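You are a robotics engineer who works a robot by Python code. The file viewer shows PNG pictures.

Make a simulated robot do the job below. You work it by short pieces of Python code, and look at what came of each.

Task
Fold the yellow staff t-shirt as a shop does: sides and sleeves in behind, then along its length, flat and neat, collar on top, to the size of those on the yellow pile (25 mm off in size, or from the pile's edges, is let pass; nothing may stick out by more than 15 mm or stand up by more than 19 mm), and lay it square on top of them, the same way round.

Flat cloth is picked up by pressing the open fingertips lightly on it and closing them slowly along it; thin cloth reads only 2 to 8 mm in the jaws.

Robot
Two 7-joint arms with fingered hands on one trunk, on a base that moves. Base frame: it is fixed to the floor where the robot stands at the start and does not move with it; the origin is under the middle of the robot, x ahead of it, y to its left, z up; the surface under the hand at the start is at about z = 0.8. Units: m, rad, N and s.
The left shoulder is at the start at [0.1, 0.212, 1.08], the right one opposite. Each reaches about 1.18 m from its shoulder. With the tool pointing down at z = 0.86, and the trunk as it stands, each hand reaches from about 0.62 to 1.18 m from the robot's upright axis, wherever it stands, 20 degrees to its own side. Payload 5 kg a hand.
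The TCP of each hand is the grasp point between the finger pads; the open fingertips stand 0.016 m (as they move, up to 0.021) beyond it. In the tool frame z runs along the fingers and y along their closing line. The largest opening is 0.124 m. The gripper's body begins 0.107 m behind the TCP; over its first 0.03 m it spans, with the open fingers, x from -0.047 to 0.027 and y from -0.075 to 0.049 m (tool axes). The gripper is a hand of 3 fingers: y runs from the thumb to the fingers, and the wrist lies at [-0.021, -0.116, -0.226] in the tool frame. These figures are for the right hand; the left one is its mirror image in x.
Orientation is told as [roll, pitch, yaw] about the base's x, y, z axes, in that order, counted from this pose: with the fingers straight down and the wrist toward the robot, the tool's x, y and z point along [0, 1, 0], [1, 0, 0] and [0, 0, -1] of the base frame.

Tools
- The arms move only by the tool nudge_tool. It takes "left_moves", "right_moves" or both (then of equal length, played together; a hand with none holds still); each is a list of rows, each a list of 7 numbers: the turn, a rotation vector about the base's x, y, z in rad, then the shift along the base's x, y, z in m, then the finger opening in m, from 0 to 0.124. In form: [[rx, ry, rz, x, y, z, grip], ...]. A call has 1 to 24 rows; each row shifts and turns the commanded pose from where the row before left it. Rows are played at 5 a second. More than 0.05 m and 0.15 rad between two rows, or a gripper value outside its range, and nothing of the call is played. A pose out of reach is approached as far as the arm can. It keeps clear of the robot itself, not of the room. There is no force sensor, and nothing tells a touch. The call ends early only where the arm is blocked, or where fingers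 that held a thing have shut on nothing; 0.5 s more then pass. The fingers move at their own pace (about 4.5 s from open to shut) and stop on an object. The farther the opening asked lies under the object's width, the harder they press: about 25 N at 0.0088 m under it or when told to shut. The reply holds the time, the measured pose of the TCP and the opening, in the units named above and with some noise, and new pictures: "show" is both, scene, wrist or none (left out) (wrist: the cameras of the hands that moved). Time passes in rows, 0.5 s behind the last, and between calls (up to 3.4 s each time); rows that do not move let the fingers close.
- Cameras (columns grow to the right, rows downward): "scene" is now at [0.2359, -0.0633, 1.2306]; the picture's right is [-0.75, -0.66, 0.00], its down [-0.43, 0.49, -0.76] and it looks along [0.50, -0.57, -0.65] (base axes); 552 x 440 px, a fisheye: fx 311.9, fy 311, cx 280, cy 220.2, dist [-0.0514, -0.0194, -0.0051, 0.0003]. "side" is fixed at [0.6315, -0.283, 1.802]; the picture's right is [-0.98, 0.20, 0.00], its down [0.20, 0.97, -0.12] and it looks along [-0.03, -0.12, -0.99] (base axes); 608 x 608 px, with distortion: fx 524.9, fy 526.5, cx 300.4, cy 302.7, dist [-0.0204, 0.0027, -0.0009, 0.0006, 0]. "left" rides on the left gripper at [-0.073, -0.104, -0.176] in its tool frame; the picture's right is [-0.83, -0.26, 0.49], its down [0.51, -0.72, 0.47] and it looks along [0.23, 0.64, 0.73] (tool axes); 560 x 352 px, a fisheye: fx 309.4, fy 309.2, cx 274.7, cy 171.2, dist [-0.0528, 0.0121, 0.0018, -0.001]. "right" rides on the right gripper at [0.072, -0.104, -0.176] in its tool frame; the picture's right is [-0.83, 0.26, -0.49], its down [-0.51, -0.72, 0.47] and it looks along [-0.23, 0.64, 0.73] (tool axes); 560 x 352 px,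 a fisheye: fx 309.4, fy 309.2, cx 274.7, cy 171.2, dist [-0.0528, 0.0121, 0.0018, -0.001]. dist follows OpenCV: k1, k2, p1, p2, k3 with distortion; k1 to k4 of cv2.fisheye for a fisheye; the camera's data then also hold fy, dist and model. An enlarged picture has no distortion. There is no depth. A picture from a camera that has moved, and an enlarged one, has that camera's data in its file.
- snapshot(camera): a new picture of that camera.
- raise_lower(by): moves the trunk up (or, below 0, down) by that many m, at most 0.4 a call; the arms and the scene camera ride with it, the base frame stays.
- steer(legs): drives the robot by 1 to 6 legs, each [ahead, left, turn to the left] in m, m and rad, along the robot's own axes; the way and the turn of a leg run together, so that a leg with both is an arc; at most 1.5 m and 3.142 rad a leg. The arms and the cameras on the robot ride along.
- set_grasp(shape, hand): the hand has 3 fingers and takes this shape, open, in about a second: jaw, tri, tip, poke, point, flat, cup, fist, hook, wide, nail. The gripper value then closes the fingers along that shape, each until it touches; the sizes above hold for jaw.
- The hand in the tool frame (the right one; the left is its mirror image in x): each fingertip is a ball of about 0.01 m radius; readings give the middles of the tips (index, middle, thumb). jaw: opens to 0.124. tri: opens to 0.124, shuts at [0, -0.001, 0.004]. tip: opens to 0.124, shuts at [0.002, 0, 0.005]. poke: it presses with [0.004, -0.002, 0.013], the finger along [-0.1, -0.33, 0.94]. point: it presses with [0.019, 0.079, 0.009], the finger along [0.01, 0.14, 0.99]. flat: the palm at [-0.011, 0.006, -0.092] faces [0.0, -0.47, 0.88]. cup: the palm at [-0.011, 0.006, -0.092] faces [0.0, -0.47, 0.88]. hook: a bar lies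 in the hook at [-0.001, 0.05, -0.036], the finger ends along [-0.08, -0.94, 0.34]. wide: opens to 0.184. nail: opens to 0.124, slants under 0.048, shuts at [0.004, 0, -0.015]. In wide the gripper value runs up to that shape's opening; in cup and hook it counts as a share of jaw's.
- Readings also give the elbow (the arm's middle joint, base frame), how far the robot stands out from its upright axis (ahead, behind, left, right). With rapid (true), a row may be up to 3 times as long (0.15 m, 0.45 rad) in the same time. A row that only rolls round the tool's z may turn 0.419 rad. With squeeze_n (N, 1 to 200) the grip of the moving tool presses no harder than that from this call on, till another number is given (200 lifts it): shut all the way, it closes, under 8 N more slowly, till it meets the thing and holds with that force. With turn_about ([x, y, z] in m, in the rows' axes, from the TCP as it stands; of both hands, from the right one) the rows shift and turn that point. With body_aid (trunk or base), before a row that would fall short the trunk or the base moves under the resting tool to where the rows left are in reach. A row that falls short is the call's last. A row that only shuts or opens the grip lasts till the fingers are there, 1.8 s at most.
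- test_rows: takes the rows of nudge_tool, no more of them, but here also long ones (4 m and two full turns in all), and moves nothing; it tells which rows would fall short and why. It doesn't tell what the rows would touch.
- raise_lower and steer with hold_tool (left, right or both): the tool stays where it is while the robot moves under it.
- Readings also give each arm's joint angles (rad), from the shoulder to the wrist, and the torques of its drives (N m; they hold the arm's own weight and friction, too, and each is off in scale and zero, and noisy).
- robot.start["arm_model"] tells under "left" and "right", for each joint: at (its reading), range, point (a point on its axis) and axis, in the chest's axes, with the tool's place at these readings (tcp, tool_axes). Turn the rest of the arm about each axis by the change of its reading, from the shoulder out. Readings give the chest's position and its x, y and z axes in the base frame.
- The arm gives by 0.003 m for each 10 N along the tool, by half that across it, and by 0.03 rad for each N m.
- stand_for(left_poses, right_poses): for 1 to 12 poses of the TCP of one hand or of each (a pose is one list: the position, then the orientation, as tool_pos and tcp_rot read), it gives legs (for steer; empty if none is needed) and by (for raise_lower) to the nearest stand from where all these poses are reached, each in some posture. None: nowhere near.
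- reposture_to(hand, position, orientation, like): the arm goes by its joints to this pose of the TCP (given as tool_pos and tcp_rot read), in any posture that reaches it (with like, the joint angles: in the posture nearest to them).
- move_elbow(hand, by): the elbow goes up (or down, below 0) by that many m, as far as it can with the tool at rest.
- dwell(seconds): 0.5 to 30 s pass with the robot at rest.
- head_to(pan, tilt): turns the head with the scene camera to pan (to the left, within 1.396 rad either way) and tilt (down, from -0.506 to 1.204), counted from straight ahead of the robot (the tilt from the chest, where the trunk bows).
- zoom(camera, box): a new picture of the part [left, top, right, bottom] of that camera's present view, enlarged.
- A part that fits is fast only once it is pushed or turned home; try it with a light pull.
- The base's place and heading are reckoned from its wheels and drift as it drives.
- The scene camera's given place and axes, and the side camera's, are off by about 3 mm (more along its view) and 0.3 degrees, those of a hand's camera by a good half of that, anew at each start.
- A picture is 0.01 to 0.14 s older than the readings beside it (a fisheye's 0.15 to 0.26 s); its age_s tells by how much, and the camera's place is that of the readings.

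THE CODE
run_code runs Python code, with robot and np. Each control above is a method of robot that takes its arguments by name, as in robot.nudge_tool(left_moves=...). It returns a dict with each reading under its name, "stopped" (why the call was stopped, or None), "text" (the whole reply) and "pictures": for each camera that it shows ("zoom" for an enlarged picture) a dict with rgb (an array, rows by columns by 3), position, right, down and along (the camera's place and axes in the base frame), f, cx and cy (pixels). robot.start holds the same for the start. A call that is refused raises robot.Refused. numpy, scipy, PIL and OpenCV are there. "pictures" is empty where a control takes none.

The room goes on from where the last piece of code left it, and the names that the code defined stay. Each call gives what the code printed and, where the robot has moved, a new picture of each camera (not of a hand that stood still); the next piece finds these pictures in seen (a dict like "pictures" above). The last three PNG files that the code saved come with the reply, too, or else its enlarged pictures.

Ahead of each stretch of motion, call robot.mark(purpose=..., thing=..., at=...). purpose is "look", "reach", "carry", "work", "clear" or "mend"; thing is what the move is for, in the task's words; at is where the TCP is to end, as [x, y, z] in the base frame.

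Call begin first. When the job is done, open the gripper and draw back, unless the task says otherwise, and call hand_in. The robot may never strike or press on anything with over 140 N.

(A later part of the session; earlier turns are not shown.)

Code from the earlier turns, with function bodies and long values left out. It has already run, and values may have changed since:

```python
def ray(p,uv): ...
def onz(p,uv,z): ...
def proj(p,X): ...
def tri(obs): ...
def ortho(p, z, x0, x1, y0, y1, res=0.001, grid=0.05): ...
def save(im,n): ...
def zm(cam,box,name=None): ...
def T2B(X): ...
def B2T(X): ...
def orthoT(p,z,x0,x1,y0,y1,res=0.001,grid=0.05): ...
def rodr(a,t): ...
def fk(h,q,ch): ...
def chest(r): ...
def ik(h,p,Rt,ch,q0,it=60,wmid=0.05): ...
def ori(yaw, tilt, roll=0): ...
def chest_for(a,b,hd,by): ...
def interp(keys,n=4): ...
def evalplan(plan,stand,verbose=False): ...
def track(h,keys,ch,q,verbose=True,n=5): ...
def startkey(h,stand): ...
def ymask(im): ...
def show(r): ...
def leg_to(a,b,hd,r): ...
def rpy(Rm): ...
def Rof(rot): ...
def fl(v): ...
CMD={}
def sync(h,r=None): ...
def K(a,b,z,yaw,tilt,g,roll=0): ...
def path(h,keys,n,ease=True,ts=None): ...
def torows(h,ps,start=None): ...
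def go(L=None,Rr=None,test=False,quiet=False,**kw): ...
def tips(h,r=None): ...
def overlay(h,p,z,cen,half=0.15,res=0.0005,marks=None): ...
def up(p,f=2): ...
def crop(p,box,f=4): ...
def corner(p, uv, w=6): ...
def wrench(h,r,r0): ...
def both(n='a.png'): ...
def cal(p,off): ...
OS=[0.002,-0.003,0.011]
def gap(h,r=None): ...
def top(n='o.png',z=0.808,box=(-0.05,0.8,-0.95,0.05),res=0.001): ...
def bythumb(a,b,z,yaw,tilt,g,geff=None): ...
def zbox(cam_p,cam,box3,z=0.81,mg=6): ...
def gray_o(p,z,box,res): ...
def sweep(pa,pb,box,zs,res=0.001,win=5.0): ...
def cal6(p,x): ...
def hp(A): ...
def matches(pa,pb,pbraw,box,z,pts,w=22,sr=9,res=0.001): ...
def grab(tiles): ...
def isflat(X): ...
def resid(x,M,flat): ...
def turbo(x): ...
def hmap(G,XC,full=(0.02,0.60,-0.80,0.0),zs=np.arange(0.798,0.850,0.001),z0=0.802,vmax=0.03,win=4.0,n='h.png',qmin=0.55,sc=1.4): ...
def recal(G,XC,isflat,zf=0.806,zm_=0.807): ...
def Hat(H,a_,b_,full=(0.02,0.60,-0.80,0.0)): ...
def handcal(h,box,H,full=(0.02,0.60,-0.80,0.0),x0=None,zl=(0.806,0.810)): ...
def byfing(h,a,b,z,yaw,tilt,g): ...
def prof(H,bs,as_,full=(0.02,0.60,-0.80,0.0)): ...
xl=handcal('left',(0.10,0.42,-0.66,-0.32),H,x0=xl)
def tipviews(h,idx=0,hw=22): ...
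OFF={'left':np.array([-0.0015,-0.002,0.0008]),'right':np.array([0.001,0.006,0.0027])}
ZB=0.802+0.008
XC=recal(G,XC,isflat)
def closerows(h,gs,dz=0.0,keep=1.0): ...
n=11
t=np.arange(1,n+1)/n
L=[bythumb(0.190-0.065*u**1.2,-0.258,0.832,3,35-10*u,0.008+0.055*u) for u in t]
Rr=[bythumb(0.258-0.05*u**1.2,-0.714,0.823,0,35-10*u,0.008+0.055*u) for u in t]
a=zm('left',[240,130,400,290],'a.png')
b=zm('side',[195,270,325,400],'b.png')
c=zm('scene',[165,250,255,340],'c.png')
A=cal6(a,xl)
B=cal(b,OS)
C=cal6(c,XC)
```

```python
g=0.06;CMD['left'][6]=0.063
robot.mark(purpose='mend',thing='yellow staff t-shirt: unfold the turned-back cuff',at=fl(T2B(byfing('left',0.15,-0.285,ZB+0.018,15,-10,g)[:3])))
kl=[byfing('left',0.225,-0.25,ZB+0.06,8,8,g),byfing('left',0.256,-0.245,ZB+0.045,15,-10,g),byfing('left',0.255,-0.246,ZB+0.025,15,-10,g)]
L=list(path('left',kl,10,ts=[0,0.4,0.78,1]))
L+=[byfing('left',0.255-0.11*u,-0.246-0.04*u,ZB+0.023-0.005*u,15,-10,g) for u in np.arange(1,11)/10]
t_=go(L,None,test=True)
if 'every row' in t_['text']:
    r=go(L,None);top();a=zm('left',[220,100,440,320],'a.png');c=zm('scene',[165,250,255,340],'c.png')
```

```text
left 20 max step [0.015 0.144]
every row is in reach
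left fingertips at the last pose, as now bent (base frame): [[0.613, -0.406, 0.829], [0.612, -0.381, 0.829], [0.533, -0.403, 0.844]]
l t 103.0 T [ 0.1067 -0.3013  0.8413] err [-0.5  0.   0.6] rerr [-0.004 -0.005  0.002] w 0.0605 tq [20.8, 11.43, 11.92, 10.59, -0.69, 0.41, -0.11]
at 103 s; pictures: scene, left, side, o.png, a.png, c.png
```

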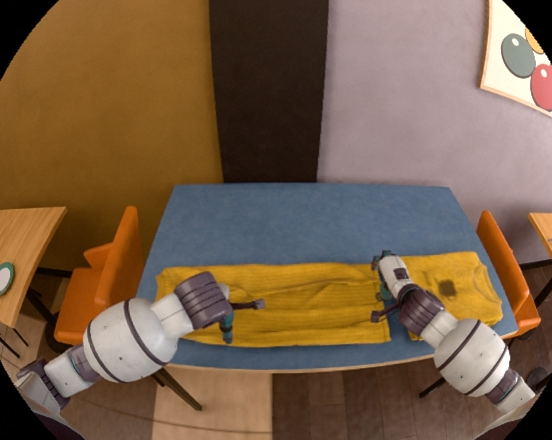

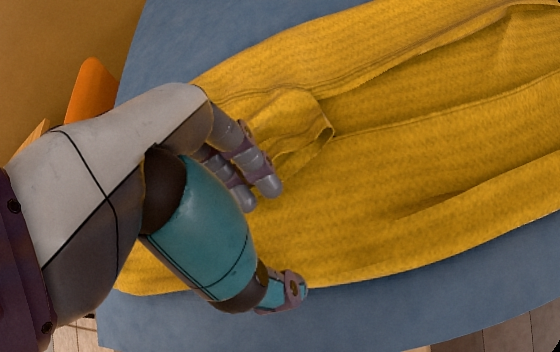

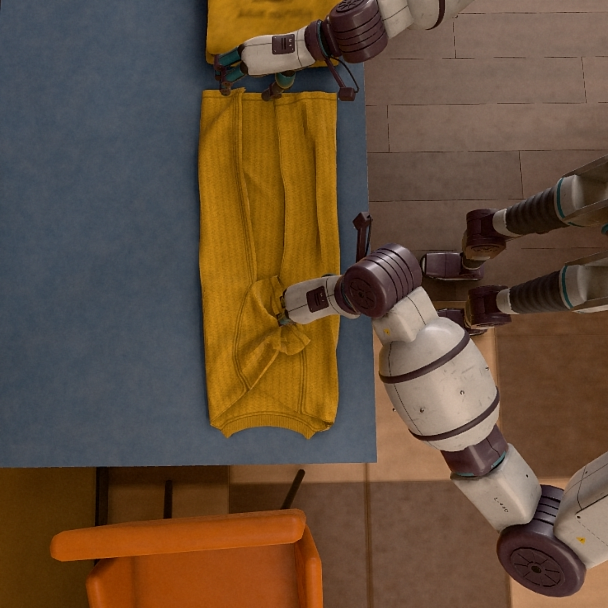

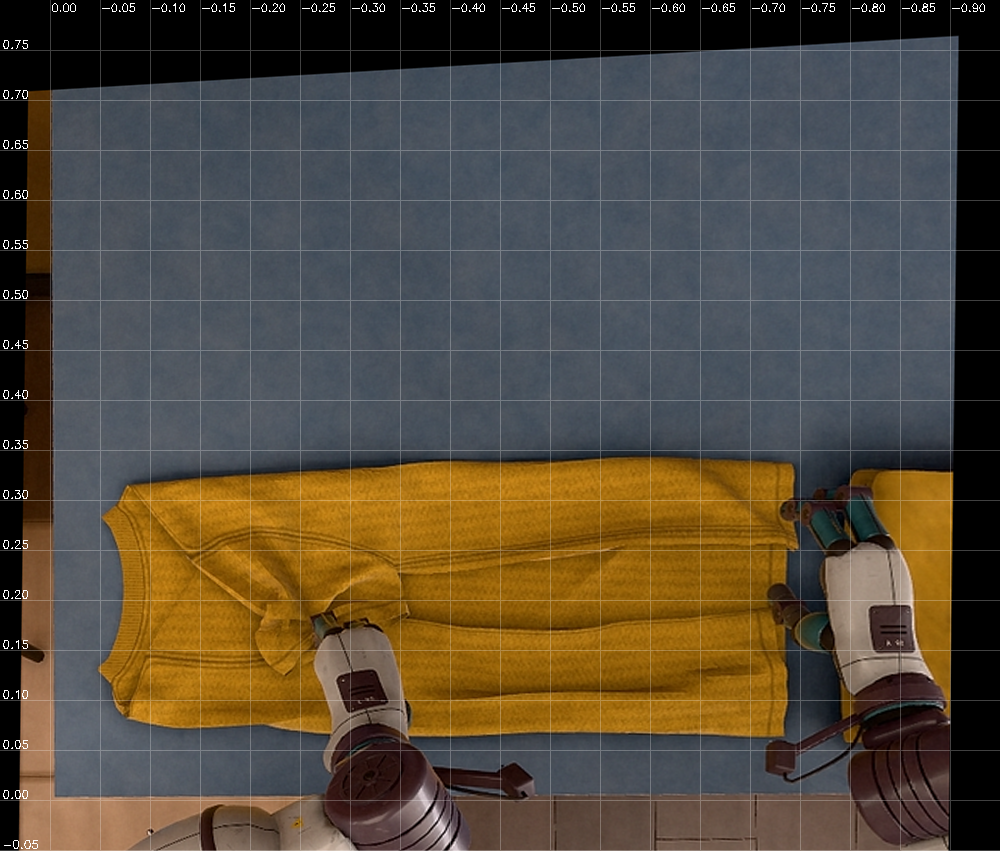

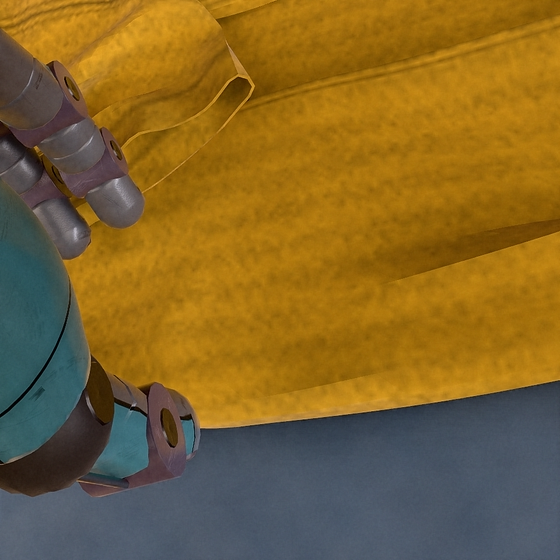

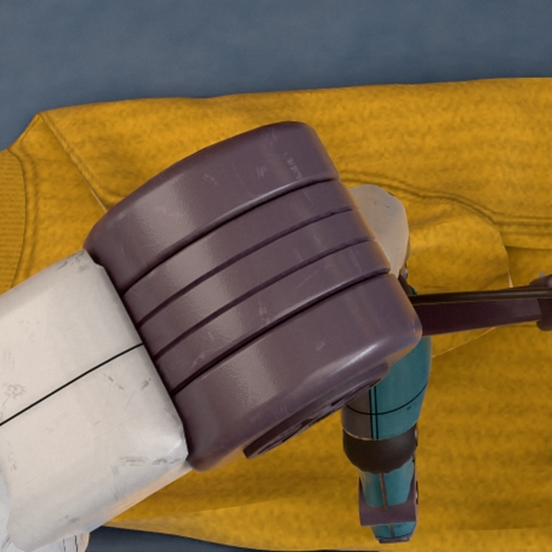

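```python
robot.mark(purpose='look',thing='yellow staff t-shirt: flatness of the folded sides',at=fl(T2B([0.20,-0.06,0.95])))
kl=[CMD['left']+[0.005,0.005,0.04,-2,2,0,0],K(0.17,-0.17,0.94,-5,0,0.06),K(0.21,-0.05,0.95,-25,0,0.06)]
kr=[CMD['right']+[0,-0.002,0.03,2,-3,0,0],K(0.235,-0.74,0.92,15,10,0.063),K(0.22,-0.76,0.95,30,0,0.063)]
L=path('left',kl,12,ts=[0,0.2,0.62,1]);Rr=path('right',kr,12,ts=[0,0.2,0.62,1])
t_=go(L,Rr,test=True)
if 'every row' in t_['text']:
    r=go(L,Rr);top(box=(0.0,0.42,-0.82,0.0),res=0.0007)
    T2_=[(0.03,0.38,-0.32,0.0),(0.03,0.38,-0.56,-0.24),(0.03,0.38,-0.80,-0.48)];FULL=(0.03,0.38,-0.80,0.0)
    G=grab(T2_);XC=recal(G,XC,lambda X:False,zm_=0.812);H=hmap(G,XC,full=FULL,vmax=0.04,zs=np.arange(0.798,0.86,0.001),win=3.0)
```

```text
left 12 max step [0.044 0.098]
right 12 max step [0.014 0.085]
every row is in reach
left fingertips at the last pose, as now bent (base frame): [[0.749, -0.203, 0.945], [0.764, -0.183, 0.945], [0.689, -0.149, 0.946]]
right fingertips at the last pose, as now bent (base frame): [[0.634, -0.85, 0.945], [0.642, -0.874, 0.945], [0.558, -0.886, 0.946]]
l t 105.8 T [ 0.2094 -0.0493  0.9503] err [-0.6  0.7  0.3] rerr [-0.     0.002  0.   ] w 0.0605 tq [21.38, 27.4, 18.36, 3.74, 0.1, 1.19, -0.02]
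r t 105.8 T [ 0.2204 -0.7599  0.9492] err [ 0.4  0.1 -0.8] rerr [ 0.003 -0.009  0.   ] w 0.062 tq [21.42, 24.19, 19.67, 7.23, 0.27, 1.48, -0.05]
recal 164 0 [ 0.0019 -0.0034  0.0073 -0.0057 -0.0056  0.0028] 0.12746137031071075
at 106 s; pictures: scene, right, left, side, o.png, h.png
```

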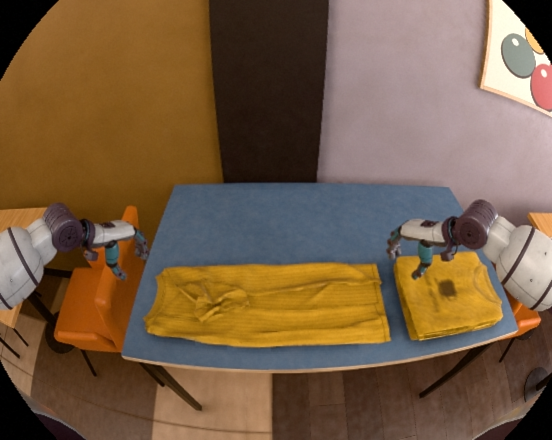

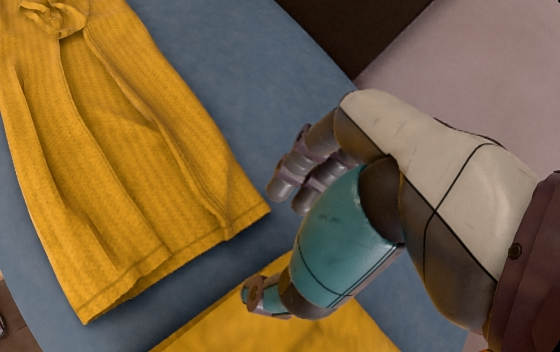

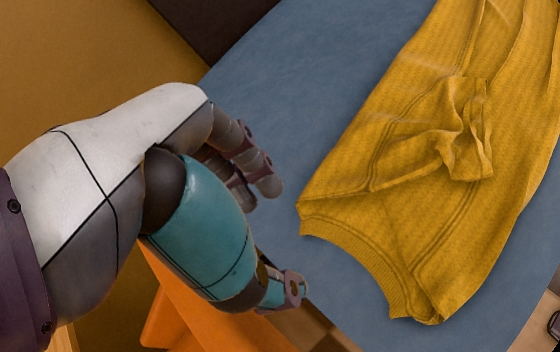

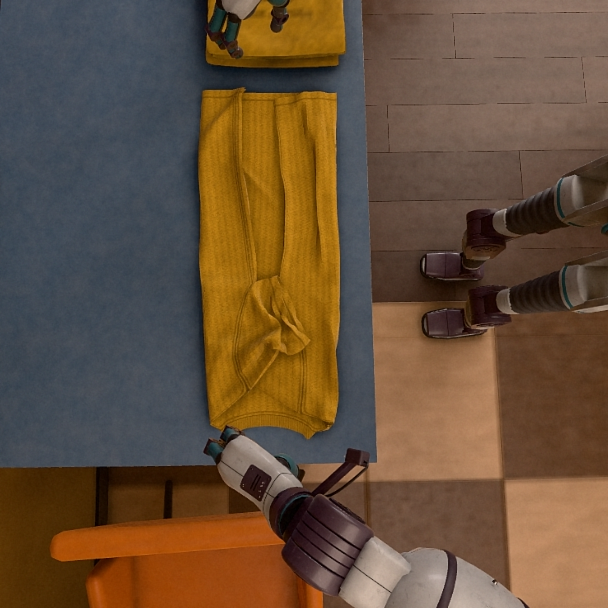

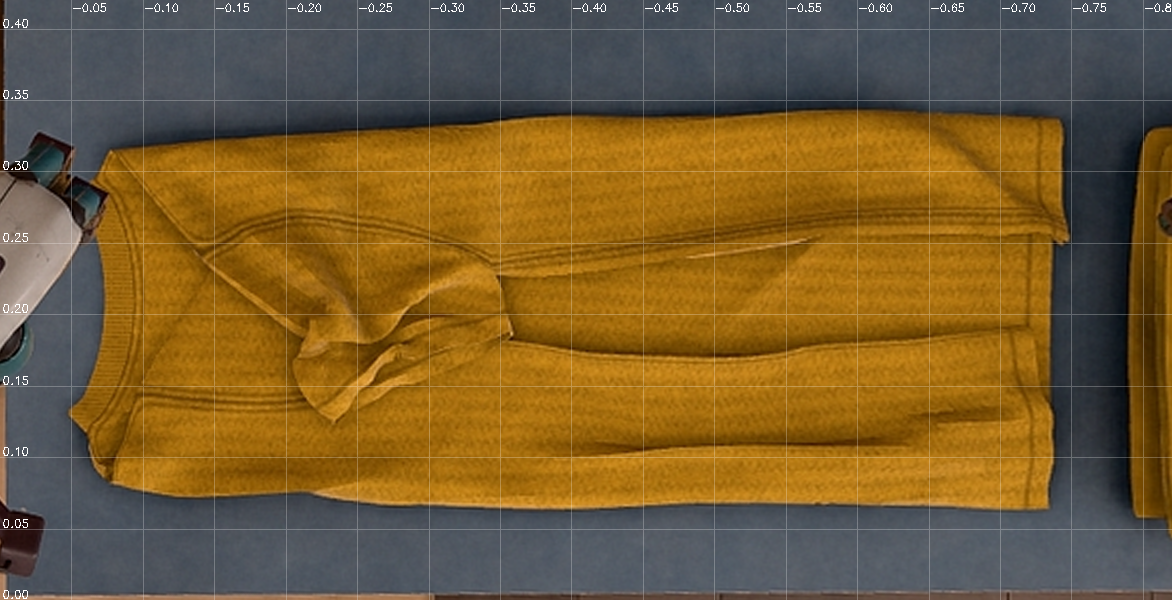

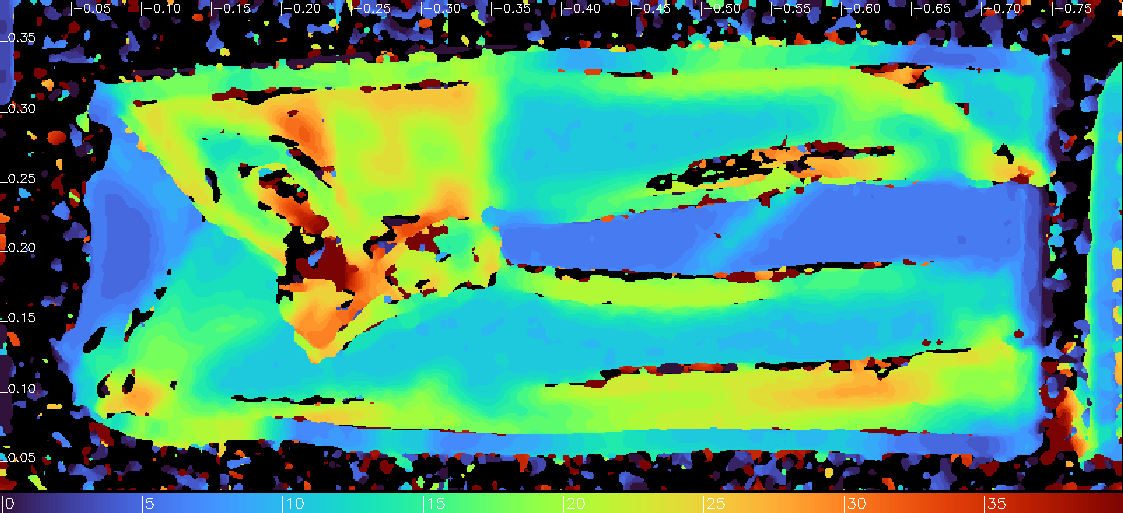

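```python
a=zm('left',[350,40,520,210],'a.png');b=zm('side',[205,265,325,405],'b.png');c=zm('right',[50,130,290,340],'c.png')
```

```text
at 106 s; pictures: a.png, b.png, c.png
```

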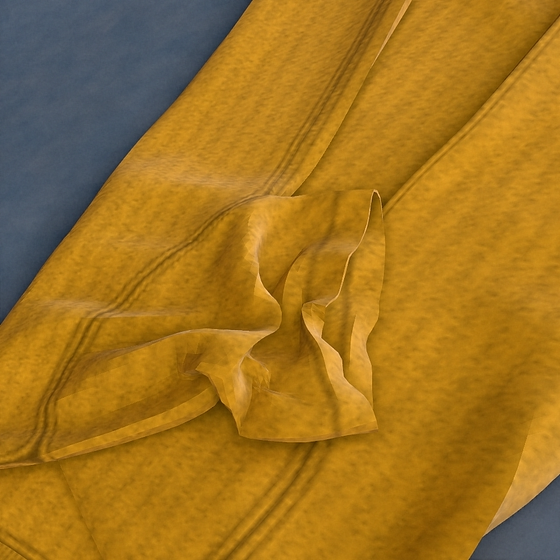

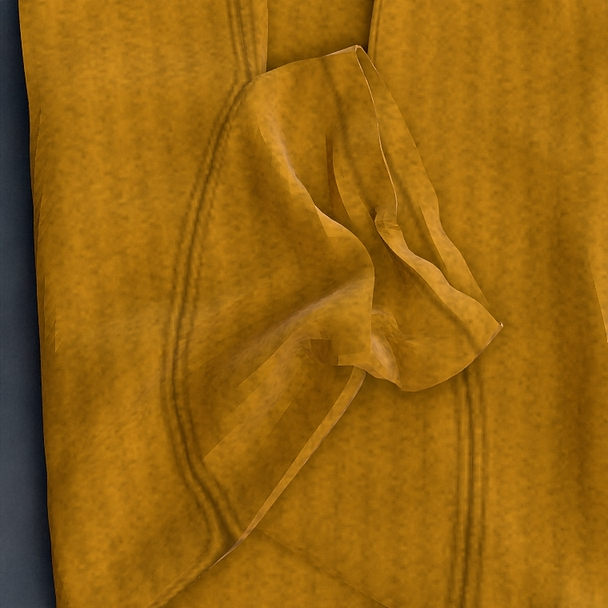

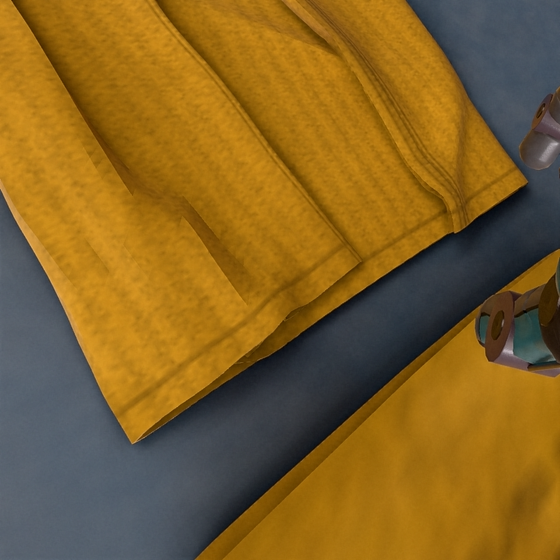

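```python
def bytips(h,th,fi,z,tilt=None):
    th=np.array(th,float);fi=np.array(fi,float);d=fi-th;D=np.linalg.norm(d);yaw=np.degrees(np.arctan2(d[1],d[0]));g_=min(D-0.020,0.124)
    if tilt is None: tilt=np.degrees(0.0023/D)
    m=(th+fi)/2
    return K(*(np.r_[m,z+0.0038]+OFF[h]),yaw,tilt,g_)
th0,fi0=(0.150,-0.238),(0.240,-0.215)
pl=lambda z:bytips('left',th0,fi0,ZB+z);pr=lambda z:bytips('right',(0.100,-0.695),(0.094,-0.555),ZB+z)
L=list(path('left',[pl(0.075),pl(0.04)],14));Rr=list(path('right',[pr(0.07),pr(0.04)],14))
L+=[pl(z) for z in(0.028,0.018,0.012,0.009)];Rr+=[pr(z) for z in(0.028,0.017,0.009,0.003)]
t_=go(L,Rr,test=True)
if 'every row' in t_['text']:
    robot.mark(purpose='mend',thing='yellow staff t-shirt: spread the bunched sleeve, press the first fold',at=fl(T2B(L[-1][:3])))
    r=go(L[:14],Rr[:14]);rA=r
    r=go(L[14:],Rr[14:]);print([np.round(wrench(h,r,rA),1) for h in('left','right')],tips('left'),tips('right'));both();top(box=(0.0,0.42,-0.82,0.0),res=0.0007)
```

```text
left 18 max step [0.028 0.108]
right 18 max step [0.029 0.169]
every row is in reach
left fingertips at the last pose, as now bent (base frame): [[0.713, -0.351, 0.82], [0.711, -0.326, 0.82], [0.631, -0.347, 0.819]]
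right fingertips at the last pose, as now bent (base frame): [[0.502, -0.669, 0.815], [0.527, -0.672, 0.815], [0.499, -0.752, 0.815]]
Traceback (most recent call last):
  File "code68", line 14, in <module>
    r=go(L[:14],Rr[:14]);rA=r
  File "code17", line 31, in go
    else: assert kw.get('rapid') or (mx[0]<=0.05 and mx[1]<=0.15),(h,mx)
                 ^^^^^^^^^^^^^^^^^^^^^^^^^^^^^^^^^^^^^^^^^^^^^^^^
AssertionError: ('right', (np.float64(0.02890536851589007), np.float64(0.1687751992035868)))
at 106 s; pictures: scene, side
```

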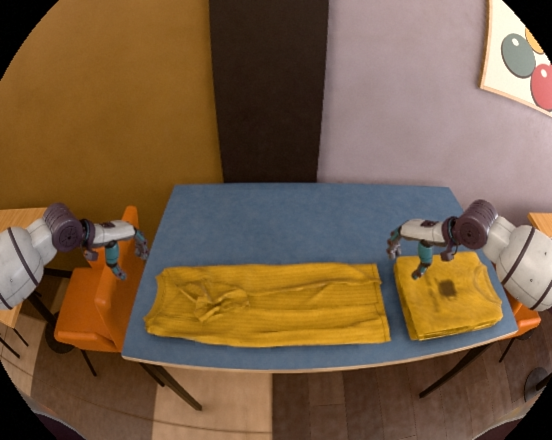

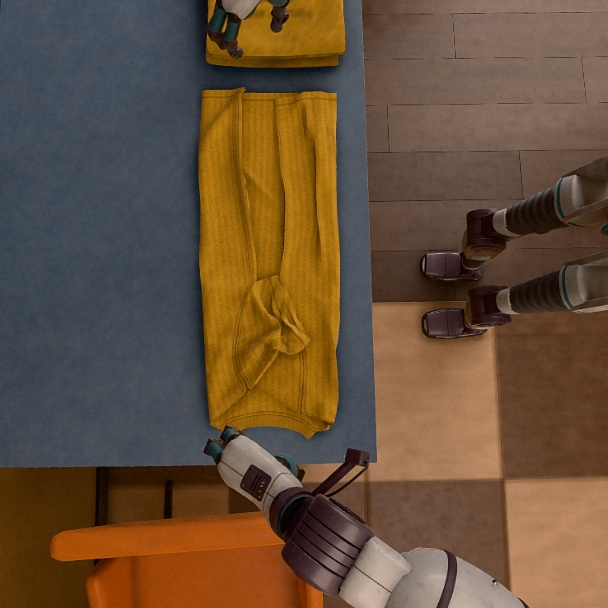

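```python
L=list(path('left',[pl(0.075),pl(0.04)],17));Rr=list(path('right',[pr(0.07),pr(0.04)],17))
r=go(L,Rr);rA=r
r=go([pl(z) for z in(0.028,0.018,0.012,0.009)],[pr(z) for z in(0.028,0.017,0.009,0.003)]);print([np.round(wrench(h,r,rA),1) for h in('left','right')],tips('left'),tips('right'));both()
def strip(n='o.png'): return top(n,box=(0.0,0.42,-0.82,0.0),res=0.0007)
strip();
```

```text
l t 109.6 T [ 0.193  -0.2286  0.8546] err [-0.5 -0.1 -0. ] rerr [ 0.001  0.001 -0.   ] w 0.0718 tq [22.4, 15.7, 13.55, 10.48, -1.02, 0.71, -0.01]
r t 109.6 T [ 0.0984 -0.6192  0.856 ] err [ 0.4 -0.2 -0.5] rerr [ 0.005  0.    -0.004] w 0.1147 tq [21.19, 18.98, 16.54, 9.43, 1.21, 0.92, -0.11]
l t 110.9 T [ 0.1932 -0.2288  0.8243] err [-0.3 -0.3  0.7] rerr [ 0.001  0.001 -0.   ] w 0.0725 tq [21.42, 15.17, 13.01, 10.01, -0.76, 0.6, -0.05]
r t 110.9 T [ 0.0981 -0.6197  0.8199] err [ 0.1 -0.7  0.4] rerr [ 0.007 -0.002 -0.002] w 0.115 tq [20.62, 19.98, 15.91, 9.76, 0.99, 0.77, -0.09]
[array([0.3, 0.3, 1.5]), array([0.5, 0.9, 0.5])] [[ 0.2405 -0.226   0.8203]
 [ 0.2338 -0.2021  0.82  ]
 [ 0.148  -0.2403  0.8188]] [[ 0.0863 -0.5502  0.8168]
 [ 0.1096 -0.5485  0.8167]
 [ 0.102  -0.6912  0.8168]]
at 111 s; pictures: scene, right, left, side, a.png, o.png
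```

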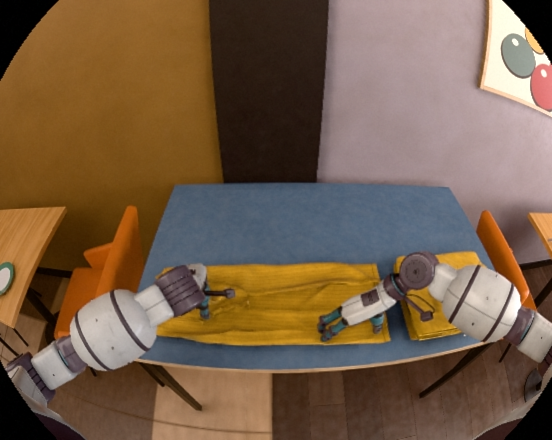

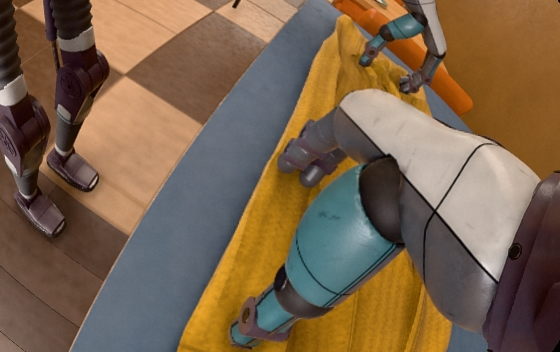

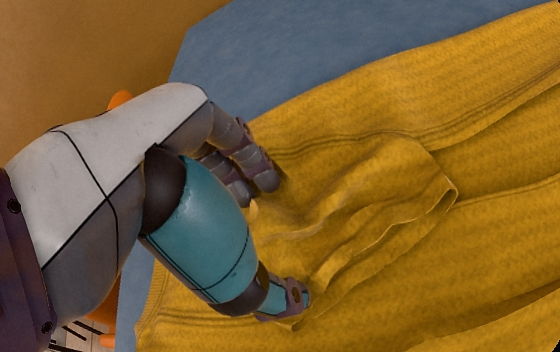

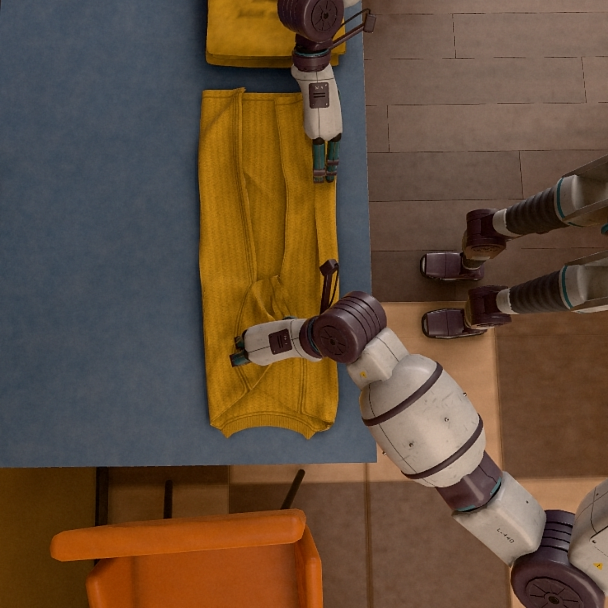

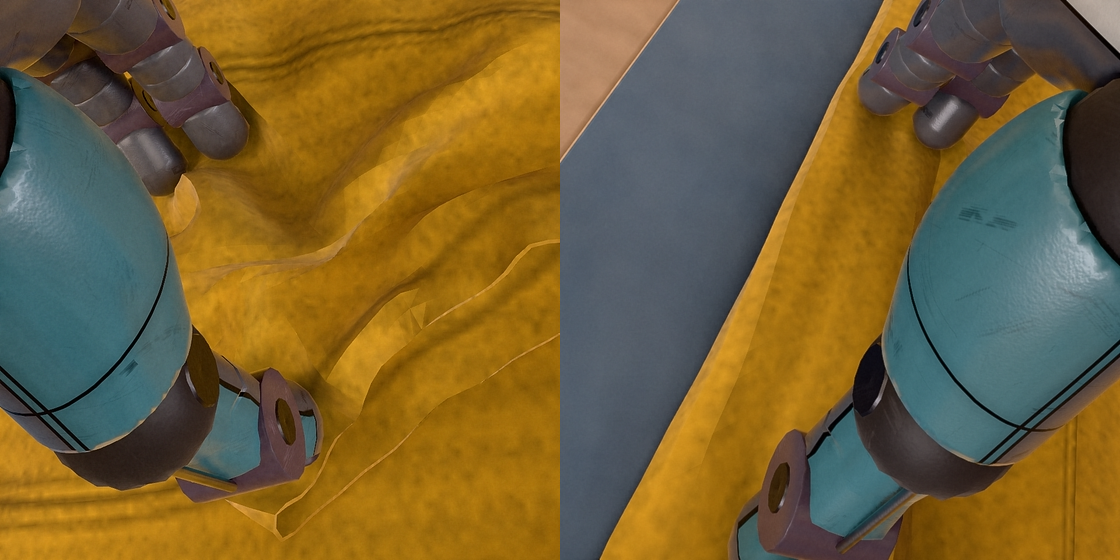

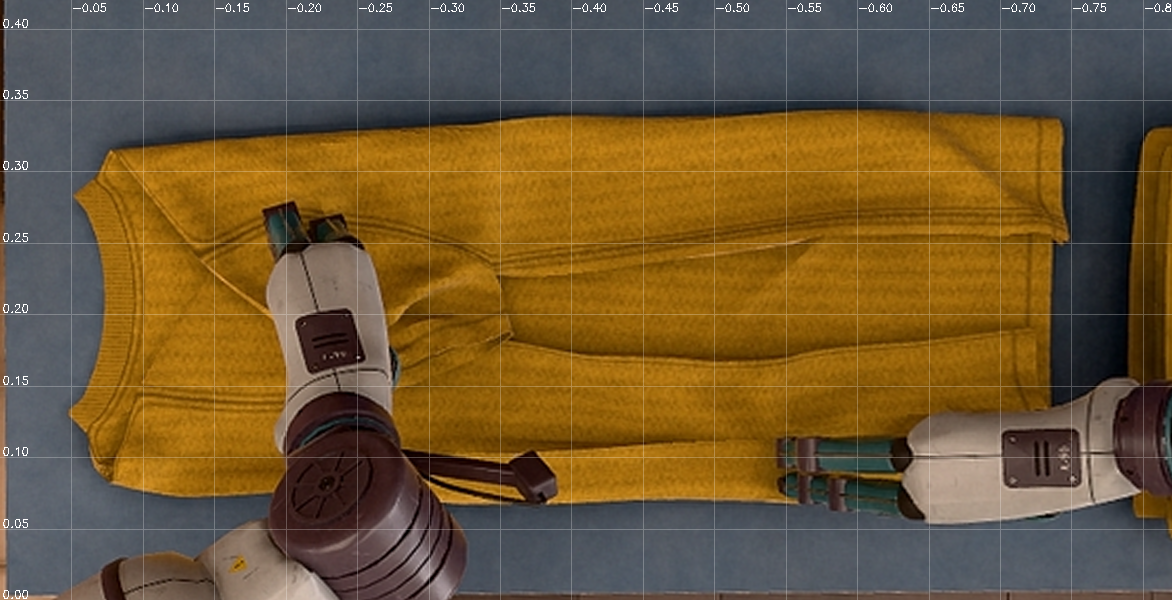

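```python
u_=np.array(fi0)-np.array(th0);u_/=np.linalg.norm(u_)
L=[bytips('left',np.array(th0)-u_*0.011*t,np.array(fi0)+u_*0.040*t,ZB+0.008) for t in np.arange(1,12)/11]
Rr=[pr(z) for z in[0.001,-0.001,-0.003]+[-0.003]*8]
r=go(L,Rr);print([np.round(wrench(h,r,rA),1) for h in('left','right')],tips('left'),tips('right'));both();strip();
```

```text
l t 114.2 T [ 0.2062 -0.2246  0.8231] err [-1.4  0.3  0.5] rerr [-0.001 -0.002 -0.   ] w 0.1217 tq [23.02, 14.19, 13.88, 10.29, -1.05, 0.71, -0.02]
r t 114.2 T [ 0.0982 -0.6194  0.8167] err [ 0.2 -0.4  3.2] rerr [ 0.008 -0.003 -0.002] w 0.1096 tq [18.16, 18.33, 12.87, 7.8, 0.36, 0.53, -0.16]
[array([-0.8,  0.7,  0.1]), array([ 0. , -0.7,  7.7])] [[ 0.2767 -0.2157  0.8206]
 [ 0.2771 -0.1911  0.8199]
 [ 0.1325 -0.2449  0.8219]] [[ 0.0873 -0.5612  0.811 ]
 [ 0.1111 -0.5486  0.8145]
 [ 0.0997 -0.6875  0.813 ]]
at 115 s; pictures: scene, right, left, side, a.png, o.png
```

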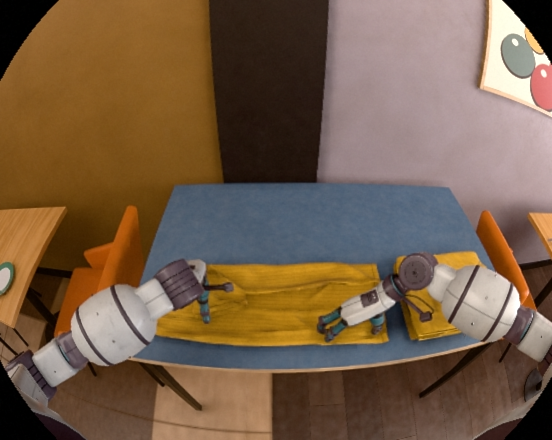

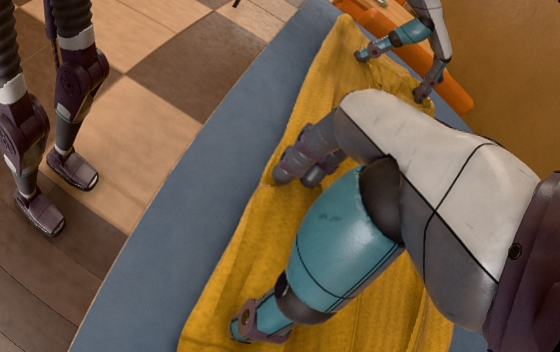

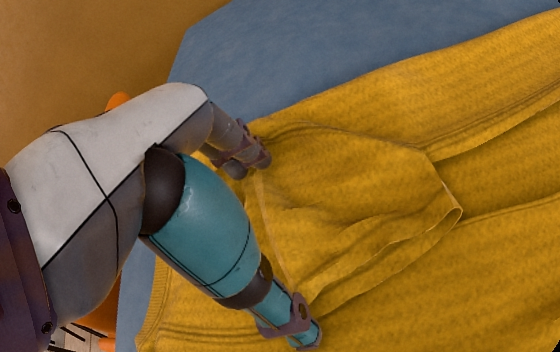

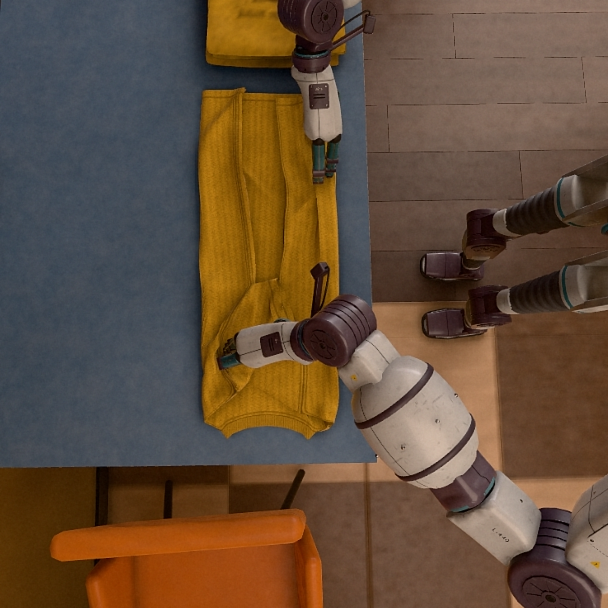

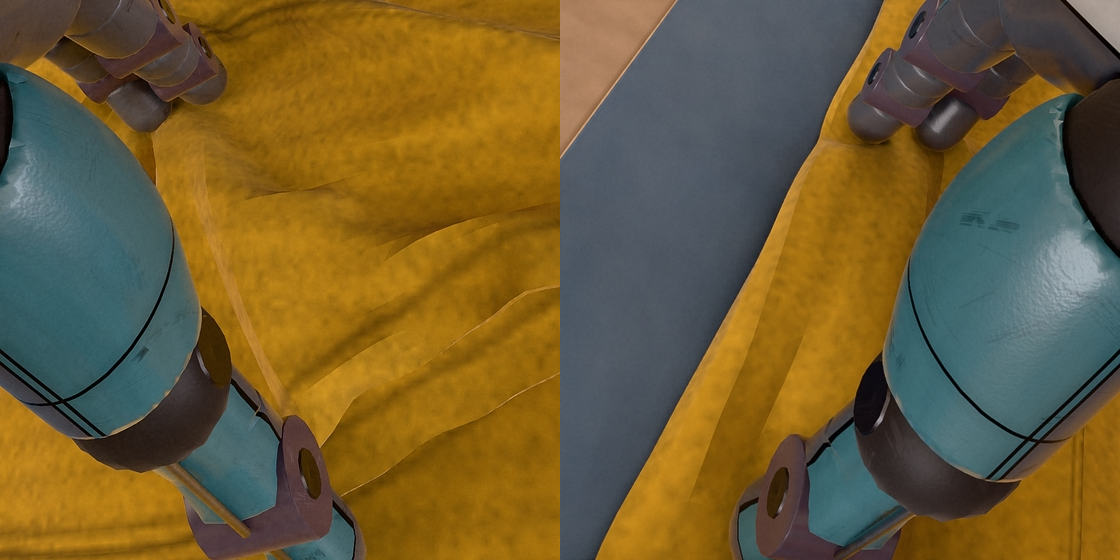

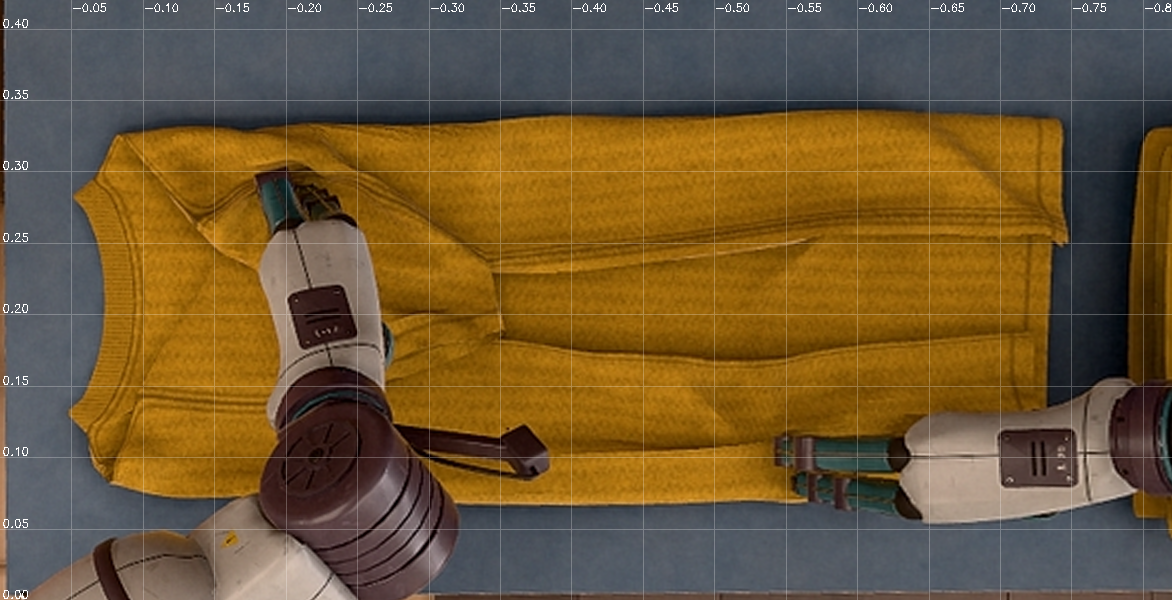

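```python
robot.mark(purpose='clear',thing='yellow staff t-shirt: hands off the sleeve and fold',at=fl(T2B([0.24,-0.08,0.92])))
kl=[CMD['left']+[0,0,0.04,0,0,0,0],K(0.23,-0.15,0.905,-20,0,0.12),K(0.24,-0.07,0.92,-55,0,0.12)]
kr=[CMD['right']+[0,0,0.045,0,0,0,0],K(0.13,-0.67,0.905,92,0,0.12),K(0.16,-0.71,0.92,92,0,0.12)]
L=path('left',kl,15,ts=[0,0.2,0.6,1]);Rr=path('right',kr,15,ts=[0,0.2,0.6,1])
r=go(L,Rr);strip()
G=grab(T2_);XC=recal(G,XC,lambda X:0.2<X[0]<0.24 and -0.7<X[1]<-0.58,zm_=0.812);H=hmap(G,XC,full=FULL,vmax=0.04,zs=np.arange(0.798,0.86,0.001),win=3.0)
a=zm('scene',[135,245,275,365]);b=zm('scene',[265,245,405,365]);save(np.hstack([a['rgb'],b['rgb']]),'a.png')
```

```text
Traceback (most recent call last):
  File "code71", line 6, in <module>
    r=go(L,Rr);strip()
  File "code17", line 31, in go
    else: assert kw.get('rapid') or (mx[0]<=0.05 and mx[1]<=0.15),(h,mx)
                 ^^^^^^^^^^^^^^^^^^^^^^^^^^^^^^^^^^^^^^^^^^^^^^^^
AssertionError: ('left', (np.float64(0.021088292011895066), np.float64(0.15136571319307215)))
at 115 s; pictures: none, as the robot has not moved
```

```python
def plan2(kl,kr,n=4,ts=None,vmax=0.045,wmax=0.14):
    while True:
        P=[None if k is None else path(h,k,n,ts=ts) for h,k in(('left',kl),('right',kr))];ok=True
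        for h,p in zip(('left','right'),P):
            if p is None: continue
            a=np.array(torows(h,p));ok&=np.linalg.norm(a[:,3:6],axis=1).max()<=vmax and np.linalg.norm(a[:,:3],axis=1).max()<=wmax
        if ok: return P
        n+=1
r=go(*plan2(kl,kr,ts=[0,0.2,0.6,1]));strip()
G=grab(T2_);XC=recal(G,XC,lambda X:0.2<X[0]<0.24 and -0.7<X[1]<-0.58,zm_=0.812);H=hmap(G,XC,full=FULL,vmax=0.04,zs=np.arange(0.798,0.86,0.001),win=3.0)
a=zm('scene',[135,245,275,365]);b=zm('scene',[265,245,405,365]);save(np.hstack([a['rgb'],b['rgb']]),'a.png')
```

```text
l t 120.5 T [ 0.2396 -0.0694  0.9203] err [-0.4  0.6  0.3] rerr [0.    0.    0.001] w 0.1162 tq [25.38, 24.33, 18.58, 3.94, 0.9, 1.01, -0.02]
r t 120.5 T [ 0.1612 -0.7104  0.9193] err [ 1.2 -0.4 -0.7] rerr [0.005 0.003 0.002] w 0.1166 tq [24.86, 20.89, 18.33, 8.23, 1.35, 0.63, -0.04]
recal 140 3 [ 0.0011 -0.0032  0.0077 -0.0065 -0.0048  0.0023] 0.1388541028418202
at 120 s; pictures: scene, right, left, side, o.png, h.png, a.png
```

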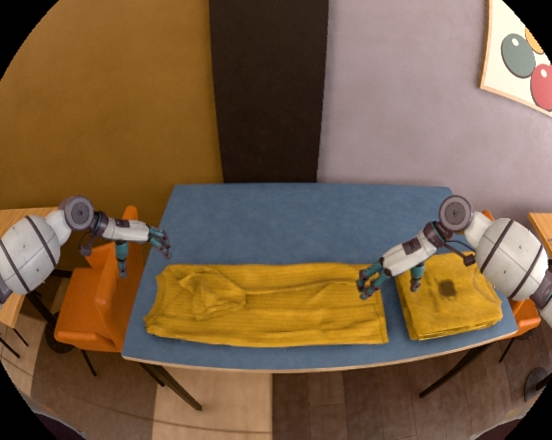

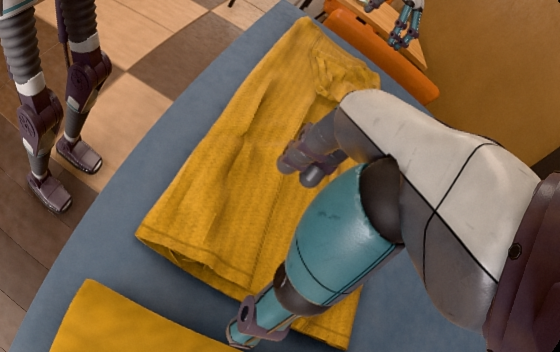

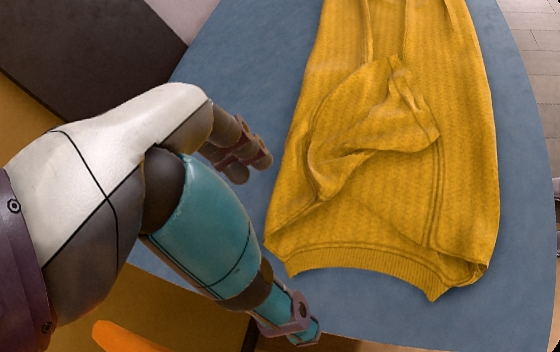

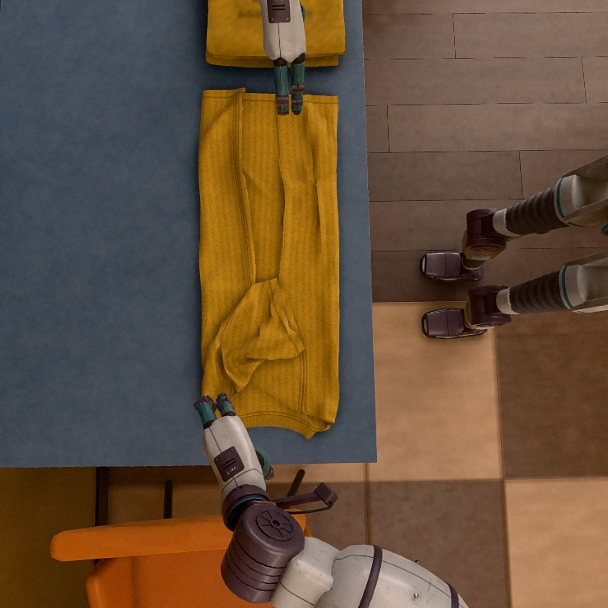

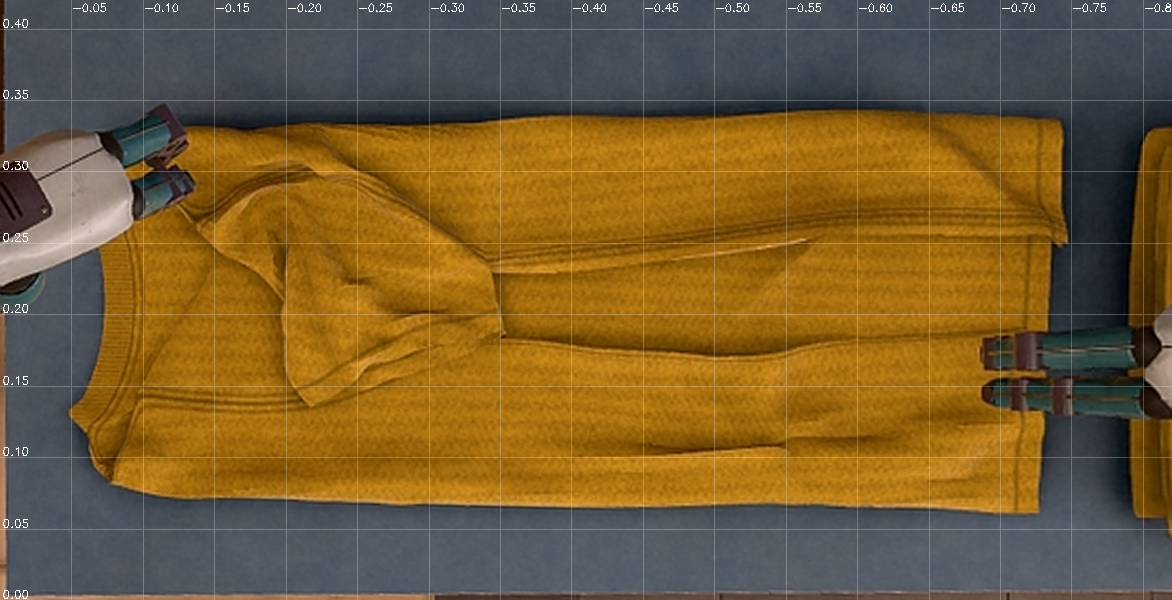

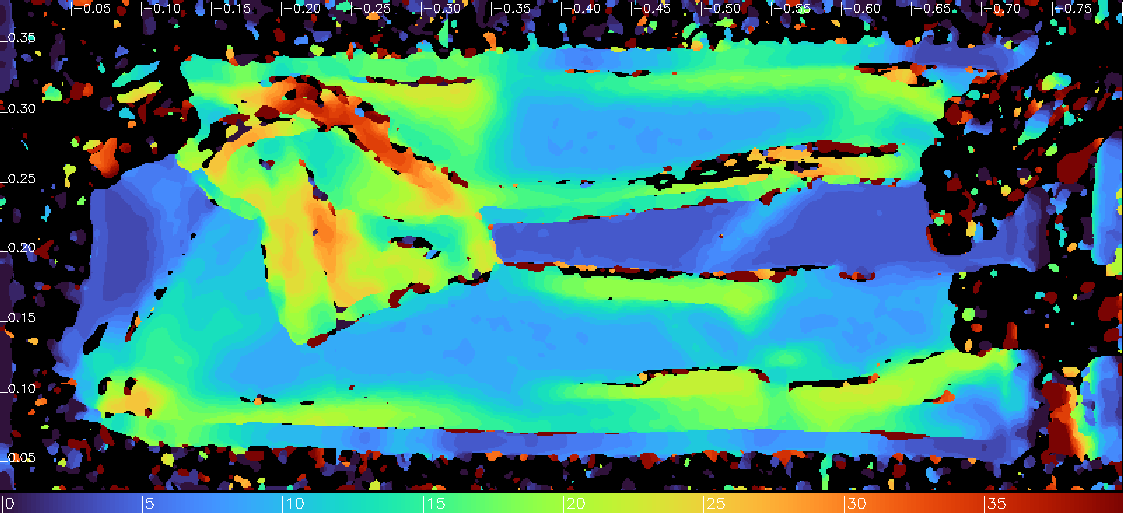

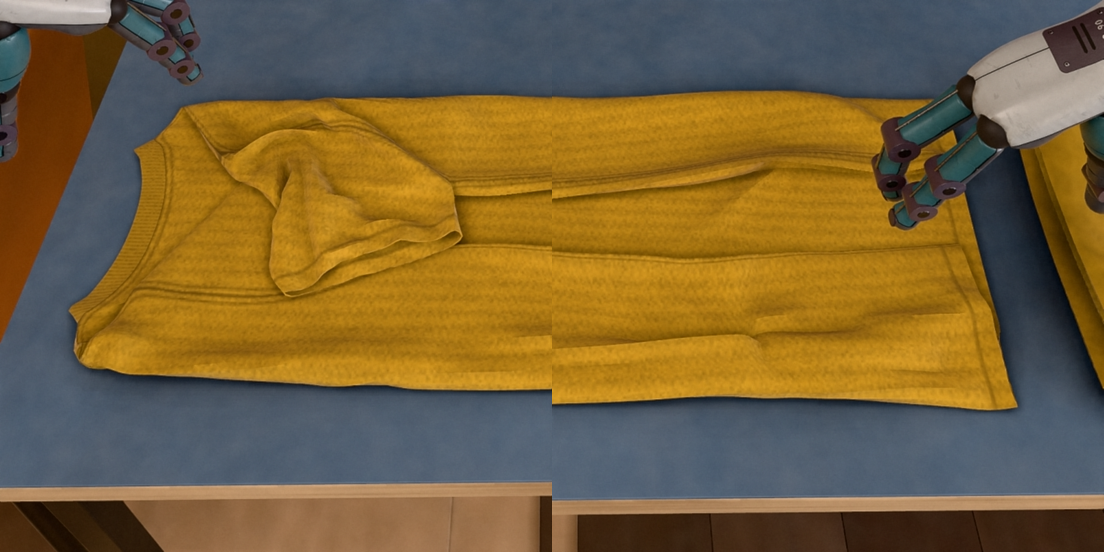

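```python
pl=lambda z,da=0:bytips('left',(0.294+da,-0.190),(0.268+da,-0.285),ZB+z);pr=lambda z:bytips('right',(0.320,-0.635),(0.263,-0.555),ZB+z)
L,Rr=plan2([pl(0.075,-0.005),pl(0.042)],[pr(0.07),pr(0.04)],n=9)
L=list(L)+[pl(z,da) for z,da in[(0.034,0.003),(0.027,0.008),(0.021,0.013),(0.015,0.017),(0.010,0.020),(0.006,0.021),(0.003,0.021),(0.003,0.021)]]
Rr=list(Rr)+[pr(z) for z in(0.032,0.024,0.017,0.011,0.006,0.003,0.001,0.001)]
t_=go(L,Rr,test=True)
if 'every row' in t_['text']:
    robot.mark(purpose='work',thing='yellow staff t-shirt: press the second side flat',at=fl(T2B(L[-1][:3])))
    r=go(L,Rr);print(tips('left'),tips('right'));both();strip();
```

```text
left 22 max step [0.027 0.138]
right 22 max step [0.028 0.092]
every row is in reach
left fingertips at the last pose, as now bent (base frame): [[0.736, -0.434, 0.815], [0.757, -0.445, 0.814], [0.806, -0.313, 0.813]]
right fingertips at the last pose, as now bent (base frame): [[0.666, -0.659, 0.815], [0.686, -0.648, 0.814], [0.73, -0.783, 0.812]]
l t 125.3 T [ 0.2991 -0.2392  0.8193] err [-1.4  0.3  1.7] rerr [ 0.002 -0.001 -0.001] w 0.08 tq [35.78, 11.31, 12.91, 5.83, 0.76, 0.14, -0.12]
r t 125.3 T [ 0.293  -0.5893  0.8202] err [ 0.5 -0.3  2.7] rerr [-0.001 -0.002  0.003] w 0.0788 tq [33.64, 8.06, 12.04, 7.74, 0.79, 0.17, -0.15]
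[[ 0.2779 -0.2844  0.8148]
 [ 0.3004 -0.2905  0.8152]
 [ 0.3127 -0.1906  0.8148]] [[ 0.2579 -0.5553  0.8156]
 [ 0.2766 -0.541   0.8173]
 [ 0.3224 -0.6299  0.8152]]
at 125 s; pictures: scene, right, left, side, a.png, o.png
```

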